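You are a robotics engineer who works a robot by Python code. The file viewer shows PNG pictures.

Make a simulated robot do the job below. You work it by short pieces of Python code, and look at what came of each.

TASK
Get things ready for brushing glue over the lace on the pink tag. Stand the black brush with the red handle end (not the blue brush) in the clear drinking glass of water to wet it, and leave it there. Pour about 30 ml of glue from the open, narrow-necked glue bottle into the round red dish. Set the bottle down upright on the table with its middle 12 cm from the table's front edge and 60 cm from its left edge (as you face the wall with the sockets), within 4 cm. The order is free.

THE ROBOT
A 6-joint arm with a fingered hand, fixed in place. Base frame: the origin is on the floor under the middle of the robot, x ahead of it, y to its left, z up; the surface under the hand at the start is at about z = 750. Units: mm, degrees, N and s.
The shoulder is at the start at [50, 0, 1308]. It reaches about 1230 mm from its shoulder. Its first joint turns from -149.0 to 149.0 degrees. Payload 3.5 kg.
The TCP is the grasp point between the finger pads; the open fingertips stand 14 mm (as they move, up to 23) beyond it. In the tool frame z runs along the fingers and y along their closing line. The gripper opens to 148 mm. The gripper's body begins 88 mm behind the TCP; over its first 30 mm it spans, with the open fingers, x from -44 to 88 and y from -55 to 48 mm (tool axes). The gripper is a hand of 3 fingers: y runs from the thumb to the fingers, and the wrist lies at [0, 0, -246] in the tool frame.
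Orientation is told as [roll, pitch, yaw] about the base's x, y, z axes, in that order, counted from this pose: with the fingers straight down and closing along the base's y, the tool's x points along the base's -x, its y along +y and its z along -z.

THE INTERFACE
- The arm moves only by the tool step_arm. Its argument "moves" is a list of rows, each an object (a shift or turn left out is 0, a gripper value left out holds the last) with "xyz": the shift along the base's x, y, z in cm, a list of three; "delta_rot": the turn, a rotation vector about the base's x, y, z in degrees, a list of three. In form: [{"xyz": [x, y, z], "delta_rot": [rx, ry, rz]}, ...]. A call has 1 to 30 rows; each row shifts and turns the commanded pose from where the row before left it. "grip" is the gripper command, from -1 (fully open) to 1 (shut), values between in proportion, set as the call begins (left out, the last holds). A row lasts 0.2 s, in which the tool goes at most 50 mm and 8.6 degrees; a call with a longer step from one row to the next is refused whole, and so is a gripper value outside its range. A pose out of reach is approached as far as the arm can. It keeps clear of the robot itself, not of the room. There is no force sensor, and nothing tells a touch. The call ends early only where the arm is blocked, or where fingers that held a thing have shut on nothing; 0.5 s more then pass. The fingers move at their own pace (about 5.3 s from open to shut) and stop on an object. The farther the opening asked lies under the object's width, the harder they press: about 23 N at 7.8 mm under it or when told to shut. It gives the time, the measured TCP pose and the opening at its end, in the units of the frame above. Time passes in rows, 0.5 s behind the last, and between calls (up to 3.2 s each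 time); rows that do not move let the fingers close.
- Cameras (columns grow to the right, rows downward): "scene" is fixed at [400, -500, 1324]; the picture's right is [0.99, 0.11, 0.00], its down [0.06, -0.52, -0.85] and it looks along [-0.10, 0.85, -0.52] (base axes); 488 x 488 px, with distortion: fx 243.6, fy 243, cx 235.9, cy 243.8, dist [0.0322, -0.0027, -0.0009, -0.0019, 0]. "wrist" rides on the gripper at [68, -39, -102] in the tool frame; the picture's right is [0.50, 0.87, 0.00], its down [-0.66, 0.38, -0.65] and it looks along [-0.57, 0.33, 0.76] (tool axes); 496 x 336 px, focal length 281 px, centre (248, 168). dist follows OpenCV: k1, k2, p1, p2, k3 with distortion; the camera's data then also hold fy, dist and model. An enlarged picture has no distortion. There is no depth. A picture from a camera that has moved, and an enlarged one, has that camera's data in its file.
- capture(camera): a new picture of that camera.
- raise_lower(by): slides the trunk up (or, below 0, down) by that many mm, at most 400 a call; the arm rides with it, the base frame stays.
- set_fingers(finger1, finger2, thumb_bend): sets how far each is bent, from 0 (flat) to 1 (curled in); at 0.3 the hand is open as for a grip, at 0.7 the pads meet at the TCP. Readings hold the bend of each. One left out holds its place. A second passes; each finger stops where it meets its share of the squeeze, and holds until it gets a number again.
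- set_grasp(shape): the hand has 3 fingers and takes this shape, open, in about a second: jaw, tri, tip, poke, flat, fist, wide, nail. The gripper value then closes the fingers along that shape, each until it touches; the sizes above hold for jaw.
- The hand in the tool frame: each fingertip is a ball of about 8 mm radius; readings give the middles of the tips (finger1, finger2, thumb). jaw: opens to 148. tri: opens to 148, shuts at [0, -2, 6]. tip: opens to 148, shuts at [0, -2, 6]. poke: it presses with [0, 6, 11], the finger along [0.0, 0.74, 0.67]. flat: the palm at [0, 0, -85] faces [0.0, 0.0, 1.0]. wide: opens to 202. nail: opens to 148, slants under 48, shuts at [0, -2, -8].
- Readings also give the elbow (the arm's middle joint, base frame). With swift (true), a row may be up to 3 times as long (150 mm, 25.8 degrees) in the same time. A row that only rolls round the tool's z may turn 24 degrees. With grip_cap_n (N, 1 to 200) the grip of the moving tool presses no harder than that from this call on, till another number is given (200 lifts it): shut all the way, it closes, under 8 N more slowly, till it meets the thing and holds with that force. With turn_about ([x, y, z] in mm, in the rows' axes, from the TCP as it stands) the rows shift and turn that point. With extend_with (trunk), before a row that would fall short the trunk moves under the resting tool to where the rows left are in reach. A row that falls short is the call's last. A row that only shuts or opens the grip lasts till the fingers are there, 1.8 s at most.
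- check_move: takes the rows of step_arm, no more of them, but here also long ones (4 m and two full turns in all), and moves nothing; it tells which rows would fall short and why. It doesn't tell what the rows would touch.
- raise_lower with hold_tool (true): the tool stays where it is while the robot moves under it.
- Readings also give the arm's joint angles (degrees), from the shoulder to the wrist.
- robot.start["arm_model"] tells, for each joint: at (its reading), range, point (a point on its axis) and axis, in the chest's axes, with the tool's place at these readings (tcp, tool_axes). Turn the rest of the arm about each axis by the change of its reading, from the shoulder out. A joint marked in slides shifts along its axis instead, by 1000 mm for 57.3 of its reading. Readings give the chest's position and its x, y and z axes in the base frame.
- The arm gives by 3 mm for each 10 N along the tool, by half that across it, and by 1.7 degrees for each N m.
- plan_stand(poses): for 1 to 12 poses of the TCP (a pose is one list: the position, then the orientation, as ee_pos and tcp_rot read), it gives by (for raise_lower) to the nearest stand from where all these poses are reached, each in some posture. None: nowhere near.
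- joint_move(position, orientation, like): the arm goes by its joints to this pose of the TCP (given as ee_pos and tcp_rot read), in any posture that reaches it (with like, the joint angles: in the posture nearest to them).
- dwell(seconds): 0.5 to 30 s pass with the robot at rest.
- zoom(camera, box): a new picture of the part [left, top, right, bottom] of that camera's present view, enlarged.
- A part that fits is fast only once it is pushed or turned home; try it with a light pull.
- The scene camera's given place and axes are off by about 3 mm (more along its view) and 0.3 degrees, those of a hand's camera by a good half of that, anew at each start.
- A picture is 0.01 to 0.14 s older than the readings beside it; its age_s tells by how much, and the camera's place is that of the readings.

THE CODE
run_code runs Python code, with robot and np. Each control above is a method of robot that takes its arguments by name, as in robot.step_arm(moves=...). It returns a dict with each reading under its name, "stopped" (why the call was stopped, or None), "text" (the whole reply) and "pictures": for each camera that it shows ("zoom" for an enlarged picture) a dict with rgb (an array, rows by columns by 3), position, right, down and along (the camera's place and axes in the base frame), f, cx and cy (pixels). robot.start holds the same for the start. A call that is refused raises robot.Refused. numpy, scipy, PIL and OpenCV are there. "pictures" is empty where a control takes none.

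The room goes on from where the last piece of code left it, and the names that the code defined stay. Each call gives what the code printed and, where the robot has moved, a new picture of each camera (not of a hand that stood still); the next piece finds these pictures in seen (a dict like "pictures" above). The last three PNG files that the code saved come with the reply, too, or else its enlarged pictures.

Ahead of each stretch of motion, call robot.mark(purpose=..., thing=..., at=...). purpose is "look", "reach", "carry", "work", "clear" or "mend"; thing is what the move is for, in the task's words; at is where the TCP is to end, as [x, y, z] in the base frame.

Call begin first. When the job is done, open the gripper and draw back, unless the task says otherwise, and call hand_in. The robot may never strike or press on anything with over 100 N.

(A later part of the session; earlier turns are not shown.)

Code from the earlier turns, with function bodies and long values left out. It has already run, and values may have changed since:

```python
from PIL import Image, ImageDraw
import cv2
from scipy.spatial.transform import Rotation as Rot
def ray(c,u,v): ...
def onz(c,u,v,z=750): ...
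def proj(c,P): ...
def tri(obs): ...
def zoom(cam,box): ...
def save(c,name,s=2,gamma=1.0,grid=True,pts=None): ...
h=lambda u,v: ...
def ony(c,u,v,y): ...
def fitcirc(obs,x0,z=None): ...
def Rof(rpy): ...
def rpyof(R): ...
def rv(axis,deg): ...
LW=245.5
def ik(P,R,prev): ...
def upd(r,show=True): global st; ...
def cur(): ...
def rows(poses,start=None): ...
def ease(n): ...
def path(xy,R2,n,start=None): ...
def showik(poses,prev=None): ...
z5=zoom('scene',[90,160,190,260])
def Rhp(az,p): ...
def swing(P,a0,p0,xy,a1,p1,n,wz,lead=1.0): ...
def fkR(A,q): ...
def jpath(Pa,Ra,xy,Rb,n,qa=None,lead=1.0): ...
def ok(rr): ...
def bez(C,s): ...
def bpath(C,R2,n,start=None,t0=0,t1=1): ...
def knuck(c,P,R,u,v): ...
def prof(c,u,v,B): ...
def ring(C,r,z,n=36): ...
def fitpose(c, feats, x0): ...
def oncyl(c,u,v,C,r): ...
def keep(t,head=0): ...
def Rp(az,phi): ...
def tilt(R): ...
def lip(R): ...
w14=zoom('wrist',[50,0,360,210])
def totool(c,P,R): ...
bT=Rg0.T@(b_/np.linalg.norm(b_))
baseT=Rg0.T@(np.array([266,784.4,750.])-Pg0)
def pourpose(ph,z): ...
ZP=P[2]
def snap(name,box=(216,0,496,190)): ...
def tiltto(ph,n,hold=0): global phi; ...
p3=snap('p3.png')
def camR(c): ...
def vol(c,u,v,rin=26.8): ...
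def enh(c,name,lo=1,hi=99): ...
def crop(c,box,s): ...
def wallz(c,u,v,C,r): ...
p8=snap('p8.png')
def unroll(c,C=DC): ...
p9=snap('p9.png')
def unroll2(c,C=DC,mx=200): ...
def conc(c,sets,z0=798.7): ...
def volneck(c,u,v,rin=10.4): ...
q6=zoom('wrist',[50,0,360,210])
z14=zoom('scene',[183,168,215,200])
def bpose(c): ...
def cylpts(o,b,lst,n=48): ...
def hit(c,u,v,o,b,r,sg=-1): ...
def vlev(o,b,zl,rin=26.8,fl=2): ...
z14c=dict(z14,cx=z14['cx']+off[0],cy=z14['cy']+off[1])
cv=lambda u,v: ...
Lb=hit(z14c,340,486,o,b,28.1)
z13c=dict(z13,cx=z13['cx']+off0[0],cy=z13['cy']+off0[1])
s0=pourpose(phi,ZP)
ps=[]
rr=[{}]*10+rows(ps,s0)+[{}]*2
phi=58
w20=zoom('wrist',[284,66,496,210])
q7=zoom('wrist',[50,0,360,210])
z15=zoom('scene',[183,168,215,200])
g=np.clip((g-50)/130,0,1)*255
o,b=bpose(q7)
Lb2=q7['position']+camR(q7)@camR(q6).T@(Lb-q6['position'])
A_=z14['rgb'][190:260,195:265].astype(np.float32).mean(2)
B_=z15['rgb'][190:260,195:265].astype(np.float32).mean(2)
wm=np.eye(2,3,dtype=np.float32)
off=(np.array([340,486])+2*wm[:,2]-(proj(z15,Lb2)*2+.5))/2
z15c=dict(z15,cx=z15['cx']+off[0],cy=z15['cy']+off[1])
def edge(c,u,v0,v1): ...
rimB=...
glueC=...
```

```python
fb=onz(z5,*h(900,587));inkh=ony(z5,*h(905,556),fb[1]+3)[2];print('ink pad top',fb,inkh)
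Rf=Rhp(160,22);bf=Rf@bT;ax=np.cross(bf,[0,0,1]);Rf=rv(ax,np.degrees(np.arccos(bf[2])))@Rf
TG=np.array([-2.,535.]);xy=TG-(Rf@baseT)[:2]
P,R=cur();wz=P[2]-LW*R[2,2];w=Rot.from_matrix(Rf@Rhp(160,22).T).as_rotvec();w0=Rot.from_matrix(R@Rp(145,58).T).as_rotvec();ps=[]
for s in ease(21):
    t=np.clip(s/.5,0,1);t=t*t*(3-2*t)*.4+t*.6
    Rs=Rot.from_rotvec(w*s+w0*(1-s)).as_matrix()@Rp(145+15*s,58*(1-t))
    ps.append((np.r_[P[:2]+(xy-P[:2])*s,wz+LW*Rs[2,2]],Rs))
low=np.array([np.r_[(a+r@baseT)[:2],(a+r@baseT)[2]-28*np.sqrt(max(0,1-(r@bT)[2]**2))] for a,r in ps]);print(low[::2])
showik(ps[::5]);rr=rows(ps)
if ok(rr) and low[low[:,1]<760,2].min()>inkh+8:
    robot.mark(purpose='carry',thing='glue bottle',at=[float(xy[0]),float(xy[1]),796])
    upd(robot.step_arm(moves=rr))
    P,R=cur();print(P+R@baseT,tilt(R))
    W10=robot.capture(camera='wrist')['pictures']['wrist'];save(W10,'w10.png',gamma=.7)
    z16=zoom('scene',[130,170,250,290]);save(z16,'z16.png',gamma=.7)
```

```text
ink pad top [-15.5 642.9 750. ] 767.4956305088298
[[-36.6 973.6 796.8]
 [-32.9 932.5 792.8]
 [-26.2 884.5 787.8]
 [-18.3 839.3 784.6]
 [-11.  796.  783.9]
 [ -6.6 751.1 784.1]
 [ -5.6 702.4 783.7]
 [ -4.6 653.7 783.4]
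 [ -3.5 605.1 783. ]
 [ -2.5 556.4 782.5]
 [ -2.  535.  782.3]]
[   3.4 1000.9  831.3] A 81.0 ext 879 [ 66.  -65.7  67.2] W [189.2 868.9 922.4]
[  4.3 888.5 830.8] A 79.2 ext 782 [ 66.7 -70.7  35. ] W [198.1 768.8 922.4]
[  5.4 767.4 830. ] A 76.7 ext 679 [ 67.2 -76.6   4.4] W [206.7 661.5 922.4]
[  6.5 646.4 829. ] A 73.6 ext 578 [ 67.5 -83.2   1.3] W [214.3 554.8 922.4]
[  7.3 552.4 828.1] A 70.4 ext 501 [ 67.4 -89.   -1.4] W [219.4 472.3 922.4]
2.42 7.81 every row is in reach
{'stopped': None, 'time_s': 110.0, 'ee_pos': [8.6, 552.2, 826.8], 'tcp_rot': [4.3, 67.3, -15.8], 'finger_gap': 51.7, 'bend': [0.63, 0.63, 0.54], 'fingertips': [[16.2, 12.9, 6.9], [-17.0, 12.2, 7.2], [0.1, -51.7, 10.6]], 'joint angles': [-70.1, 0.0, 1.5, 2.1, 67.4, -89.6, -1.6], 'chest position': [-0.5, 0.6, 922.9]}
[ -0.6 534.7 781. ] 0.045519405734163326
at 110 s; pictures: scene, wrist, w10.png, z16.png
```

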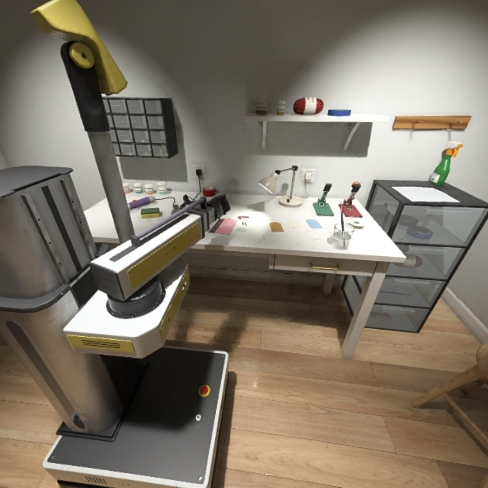

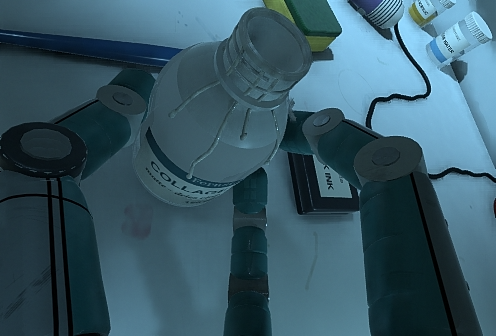

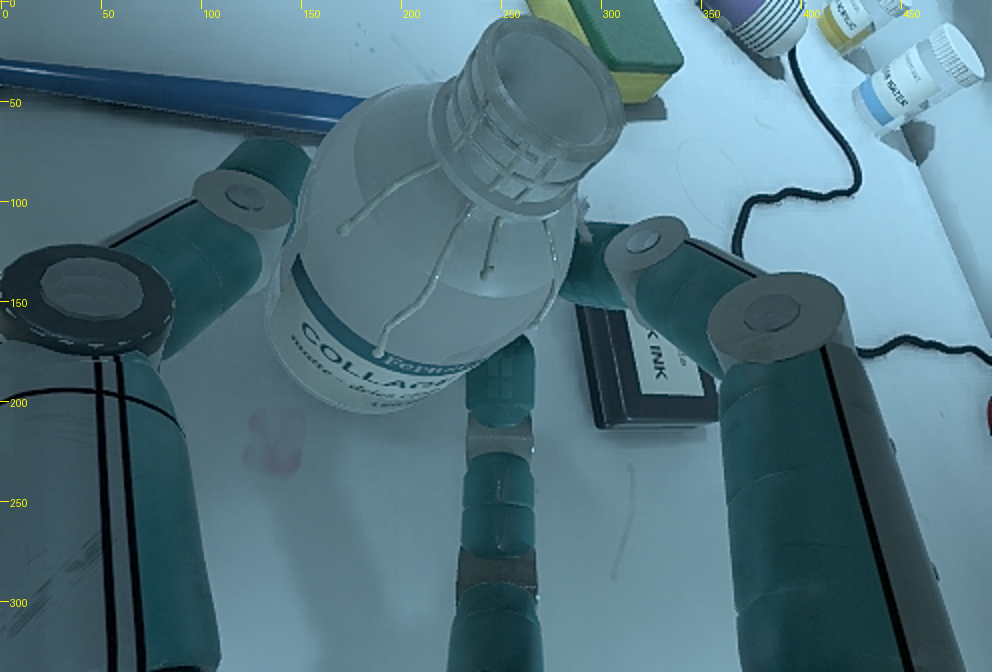

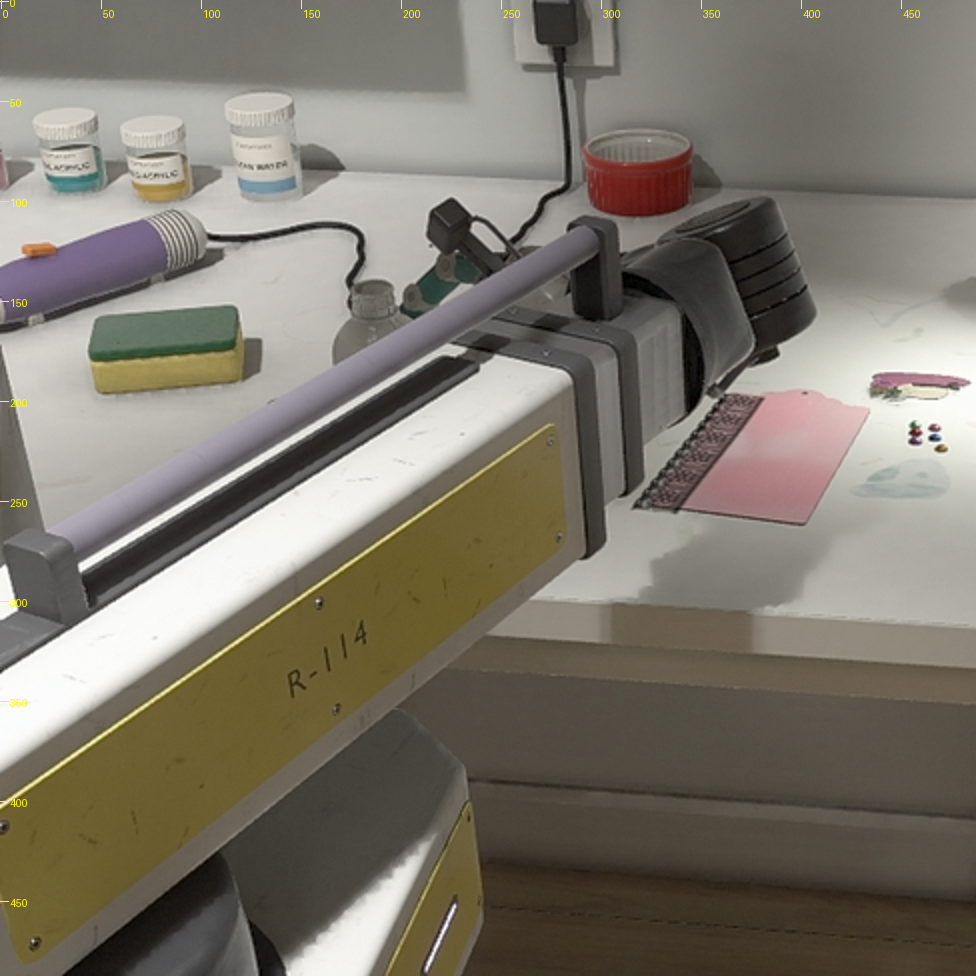

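```python
robot.mark(purpose='carry',thing='glue bottle',at=[8,552,795])
upd(robot.raise_lower(by=-32.5))
P,R=cur();print(P+R@baseT)
q8=zoom('wrist',[50,0,360,210]);save(q8,'q8.png',gamma=.7)
if (P+R@baseT)[2]<752:
    robot.mark(purpose='clear',thing='glue bottle',at=[8,552,795])
    upd(robot.set_fingers(finger1=0.6,finger2=0.6,thumb_bend=0.3))
```

```text
{'stopped': None, 'time_s': 111.0, 'ee_pos': [9.3, 551.7, 795.4], 'tcp_rot': [3.9, 67.4, -16.0], 'finger_gap': 51.9, 'bend': [0.63, 0.63, 0.54], 'fingertips': [[16.2, 12.9, 6.9], [-17.0, 12.2, 7.2], [0.1, -51.7, 10.6]], 'joint angles': [-70.1, 0.0, 1.5, 2.1, 67.4, -89.6, -1.5], 'chest position': [0.4, -0.4, 888.7]}
[  0.  534.1 749.7]
{'stopped': None, 'time_s': 112.2, 'ee_pos': [9.4, 551.6, 795.3], 'tcp_rot': [4.1, 67.3, -15.8], 'finger_gap': 78.1, 'bend': [0.6, 0.6, 0.34], 'fingertips': [[22.7, 14.3, 4.8], [-22.7, 13.7, 6.3], [0.4, -76.0, 8.3]], 'joint angles': [-70.1, 0.0, 1.5, 2.1, 67.4, -89.6, -1.6], 'chest position': [0.4, -0.4, 888.8]}
at 112 s; pictures: scene, wrist, q8.png
```

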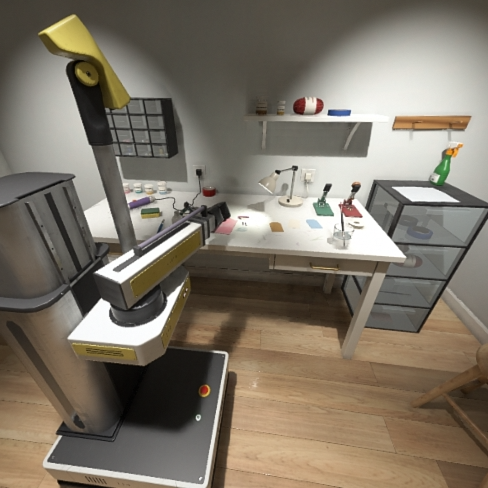

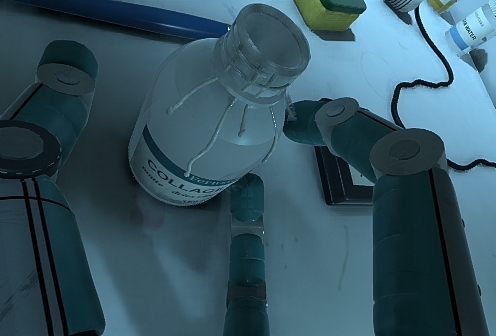

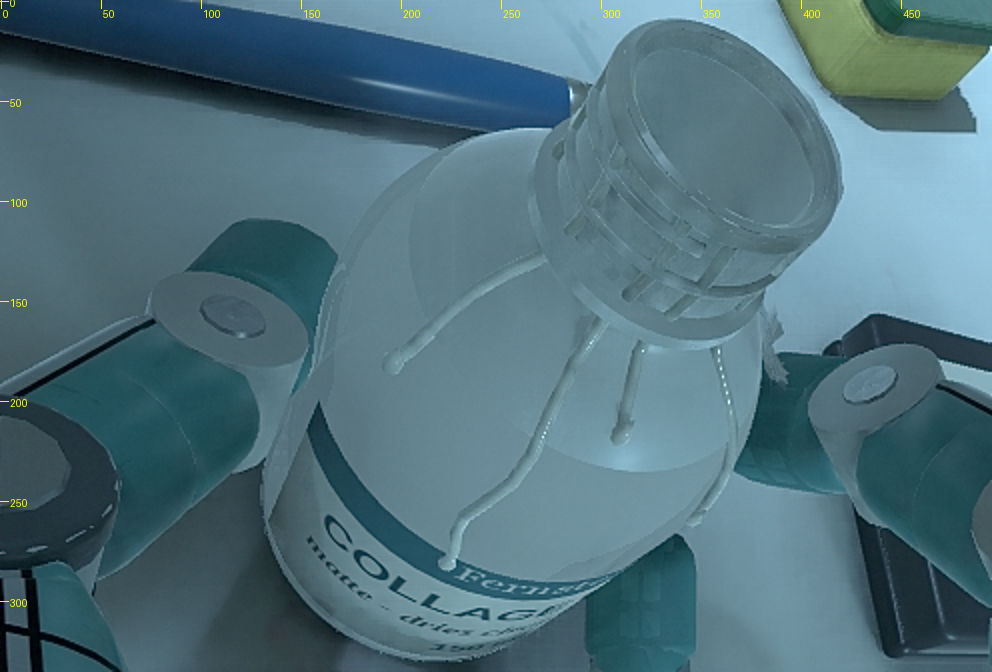

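```python
P,R=cur();hh=np.array([np.cos(np.radians(160)),np.sin(np.radians(160))]);yy=np.array([hh[1],-hh[0]])
ps=bpath([P[:2]+12*yy-6*hh,P[:2]+11*yy-48*hh],R,5);rr=rows(ps)
if ok(rr):
    robot.mark(purpose='clear',thing='glue bottle',at=[float(ps[-1][0][0]),float(ps[-1][0][1]),995])
    upd(robot.step_arm(moves=rr))
    upd(robot.raise_lower(by=200))
    upd(robot.set_grasp(shape='jaw'))
z17=zoom('scene',[150,175,260,285]);save(z17,'z17.png',gamma=.7,pts=ring([0,535],28,751))
z18=zoom('scene',[300,180,381,261]);save(z18,'z18.png',gamma=.9)
W11=robot.capture(camera='wrist')['pictures']['wrist'];save(W11,'w11.png',gamma=.7,pts=ring([-2,535],28,751)+[[x,415,750] for x in range(-300,200,20)])
```

```text
1.85 0.0 every row is in reach
{'stopped': None, 'time_s': 113.5, 'ee_pos': [57.6, 547.5, 796.1], 'tcp_rot': [4.2, 67.4, -15.8], 'finger_gap': 87.7, 'bend': [0.6, 0.6, 0.3], 'fingertips': [[23.9, 12.7, 5.3], [-22.7, 13.7, 6.3], [0.3, -86.3, 3.9]], 'joint angles': [-64.8, 0.0, 1.9, 2.5, 67.4, -94.5, -3.6], 'chest position': [0.4, -0.4, 888.8]}
{'stopped': None, 'time_s': 116.1, 'ee_pos': [56.7, 546.4, 994.5], 'tcp_rot': [4.2, 67.2, -15.8], 'finger_gap': 87.7, 'bend': [0.6, 0.6, 0.3], 'fingertips': [[23.9, 12.7, 5.3], [-22.7, 13.7, 6.3], [0.3, -86.3, 3.9]], 'joint angles': [-64.8, 0.0, 1.9, 2.5, 67.3, -94.5, -3.6], 'chest position': [-0.1, -0.6, 1090.4]}
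{'stopped': None, 'time_s': 117.0, 'ee_pos': [56.6, 546.6, 994.2], 'tcp_rot': [4.2, 67.2, -15.8], 'finger_gap': 123.6, 'bend': [0.34, 0.34, 0.36], 'fingertips': [[63.0, 36.9, 6.1], [-64.9, 36.9, 5.6], [-0.4, -74.7, 5.5]], 'joint angles': [-64.8, 0.0, 1.9, 2.5, 67.3, -94.5, -3.6], 'chest position': [-0.1, 0.2, 1090.3]}
at 117 s; pictures: scene, wrist, z17.png, z18.png, w11.png
```

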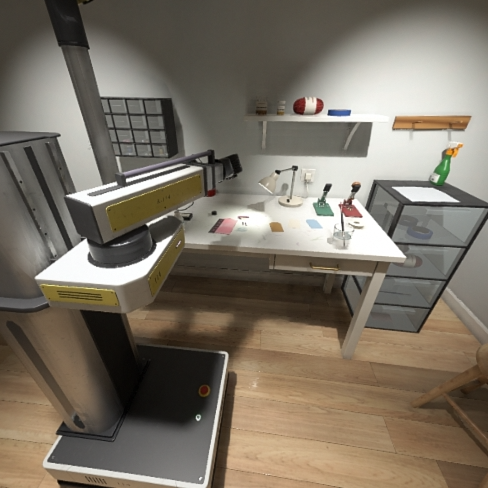

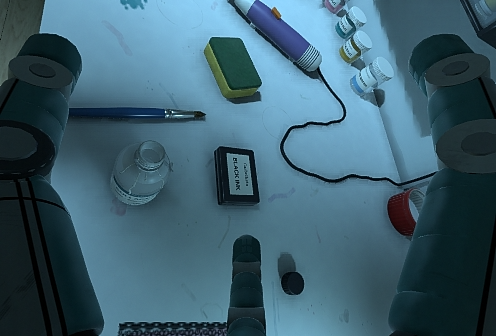

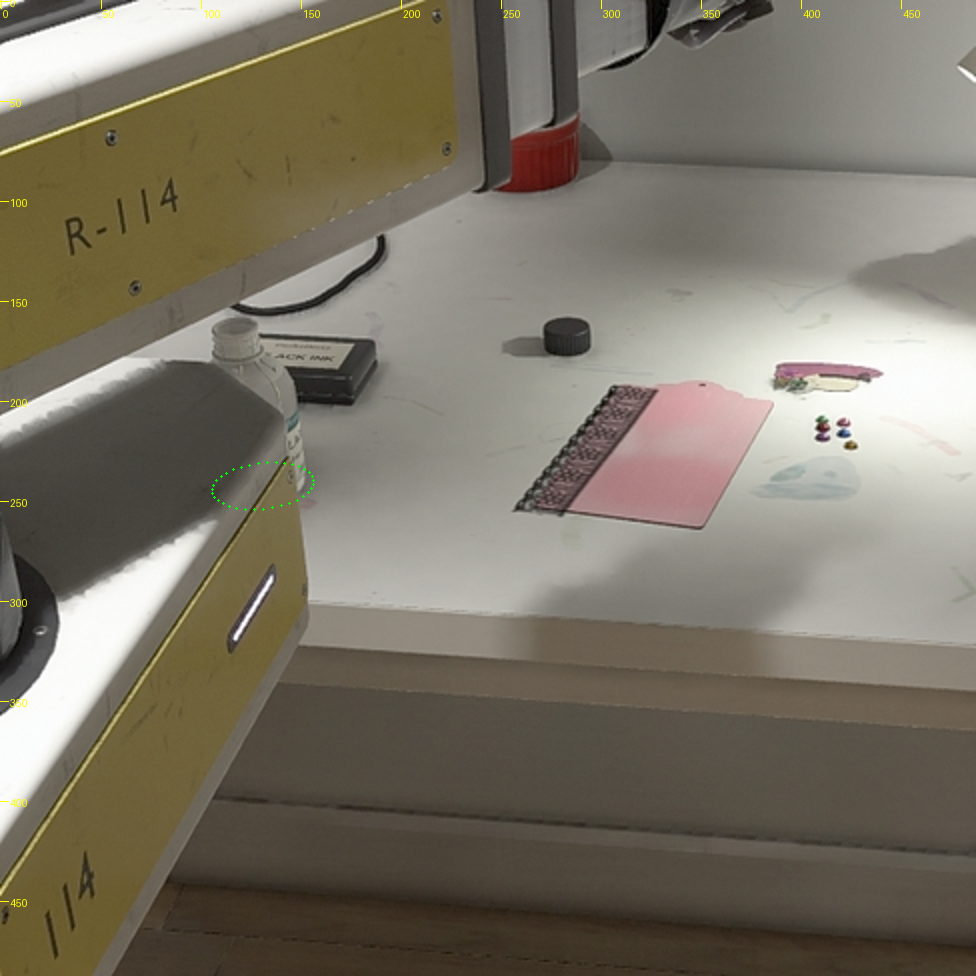

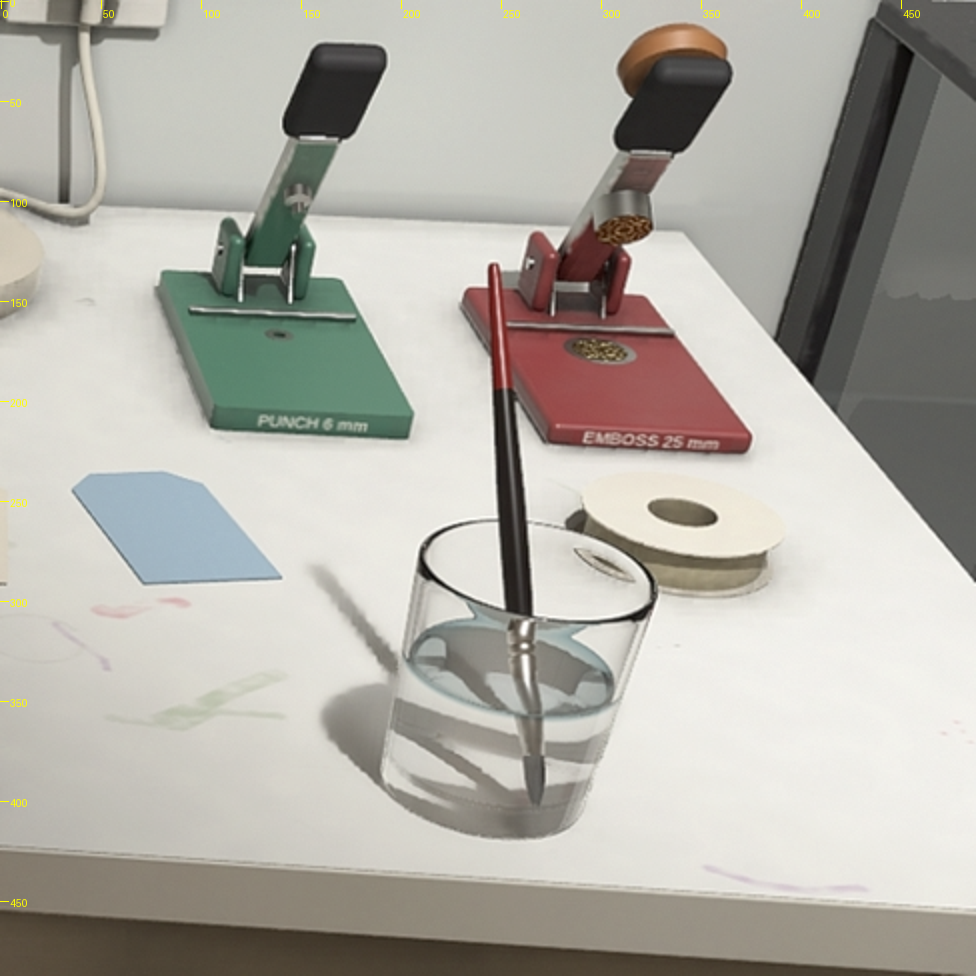

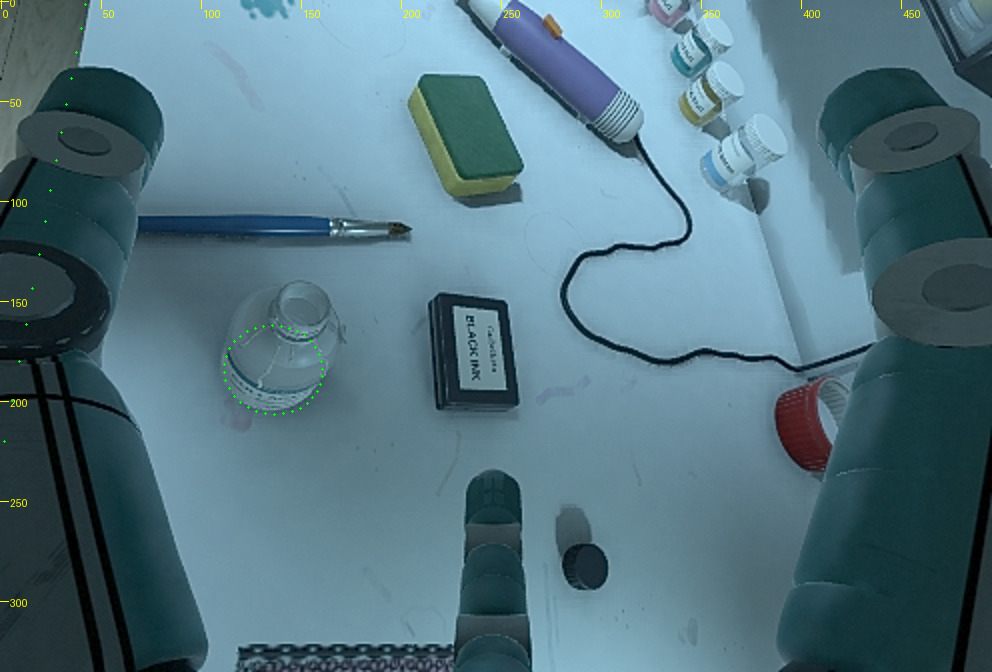

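Request:
hand_in()

```text
Handed in.
```

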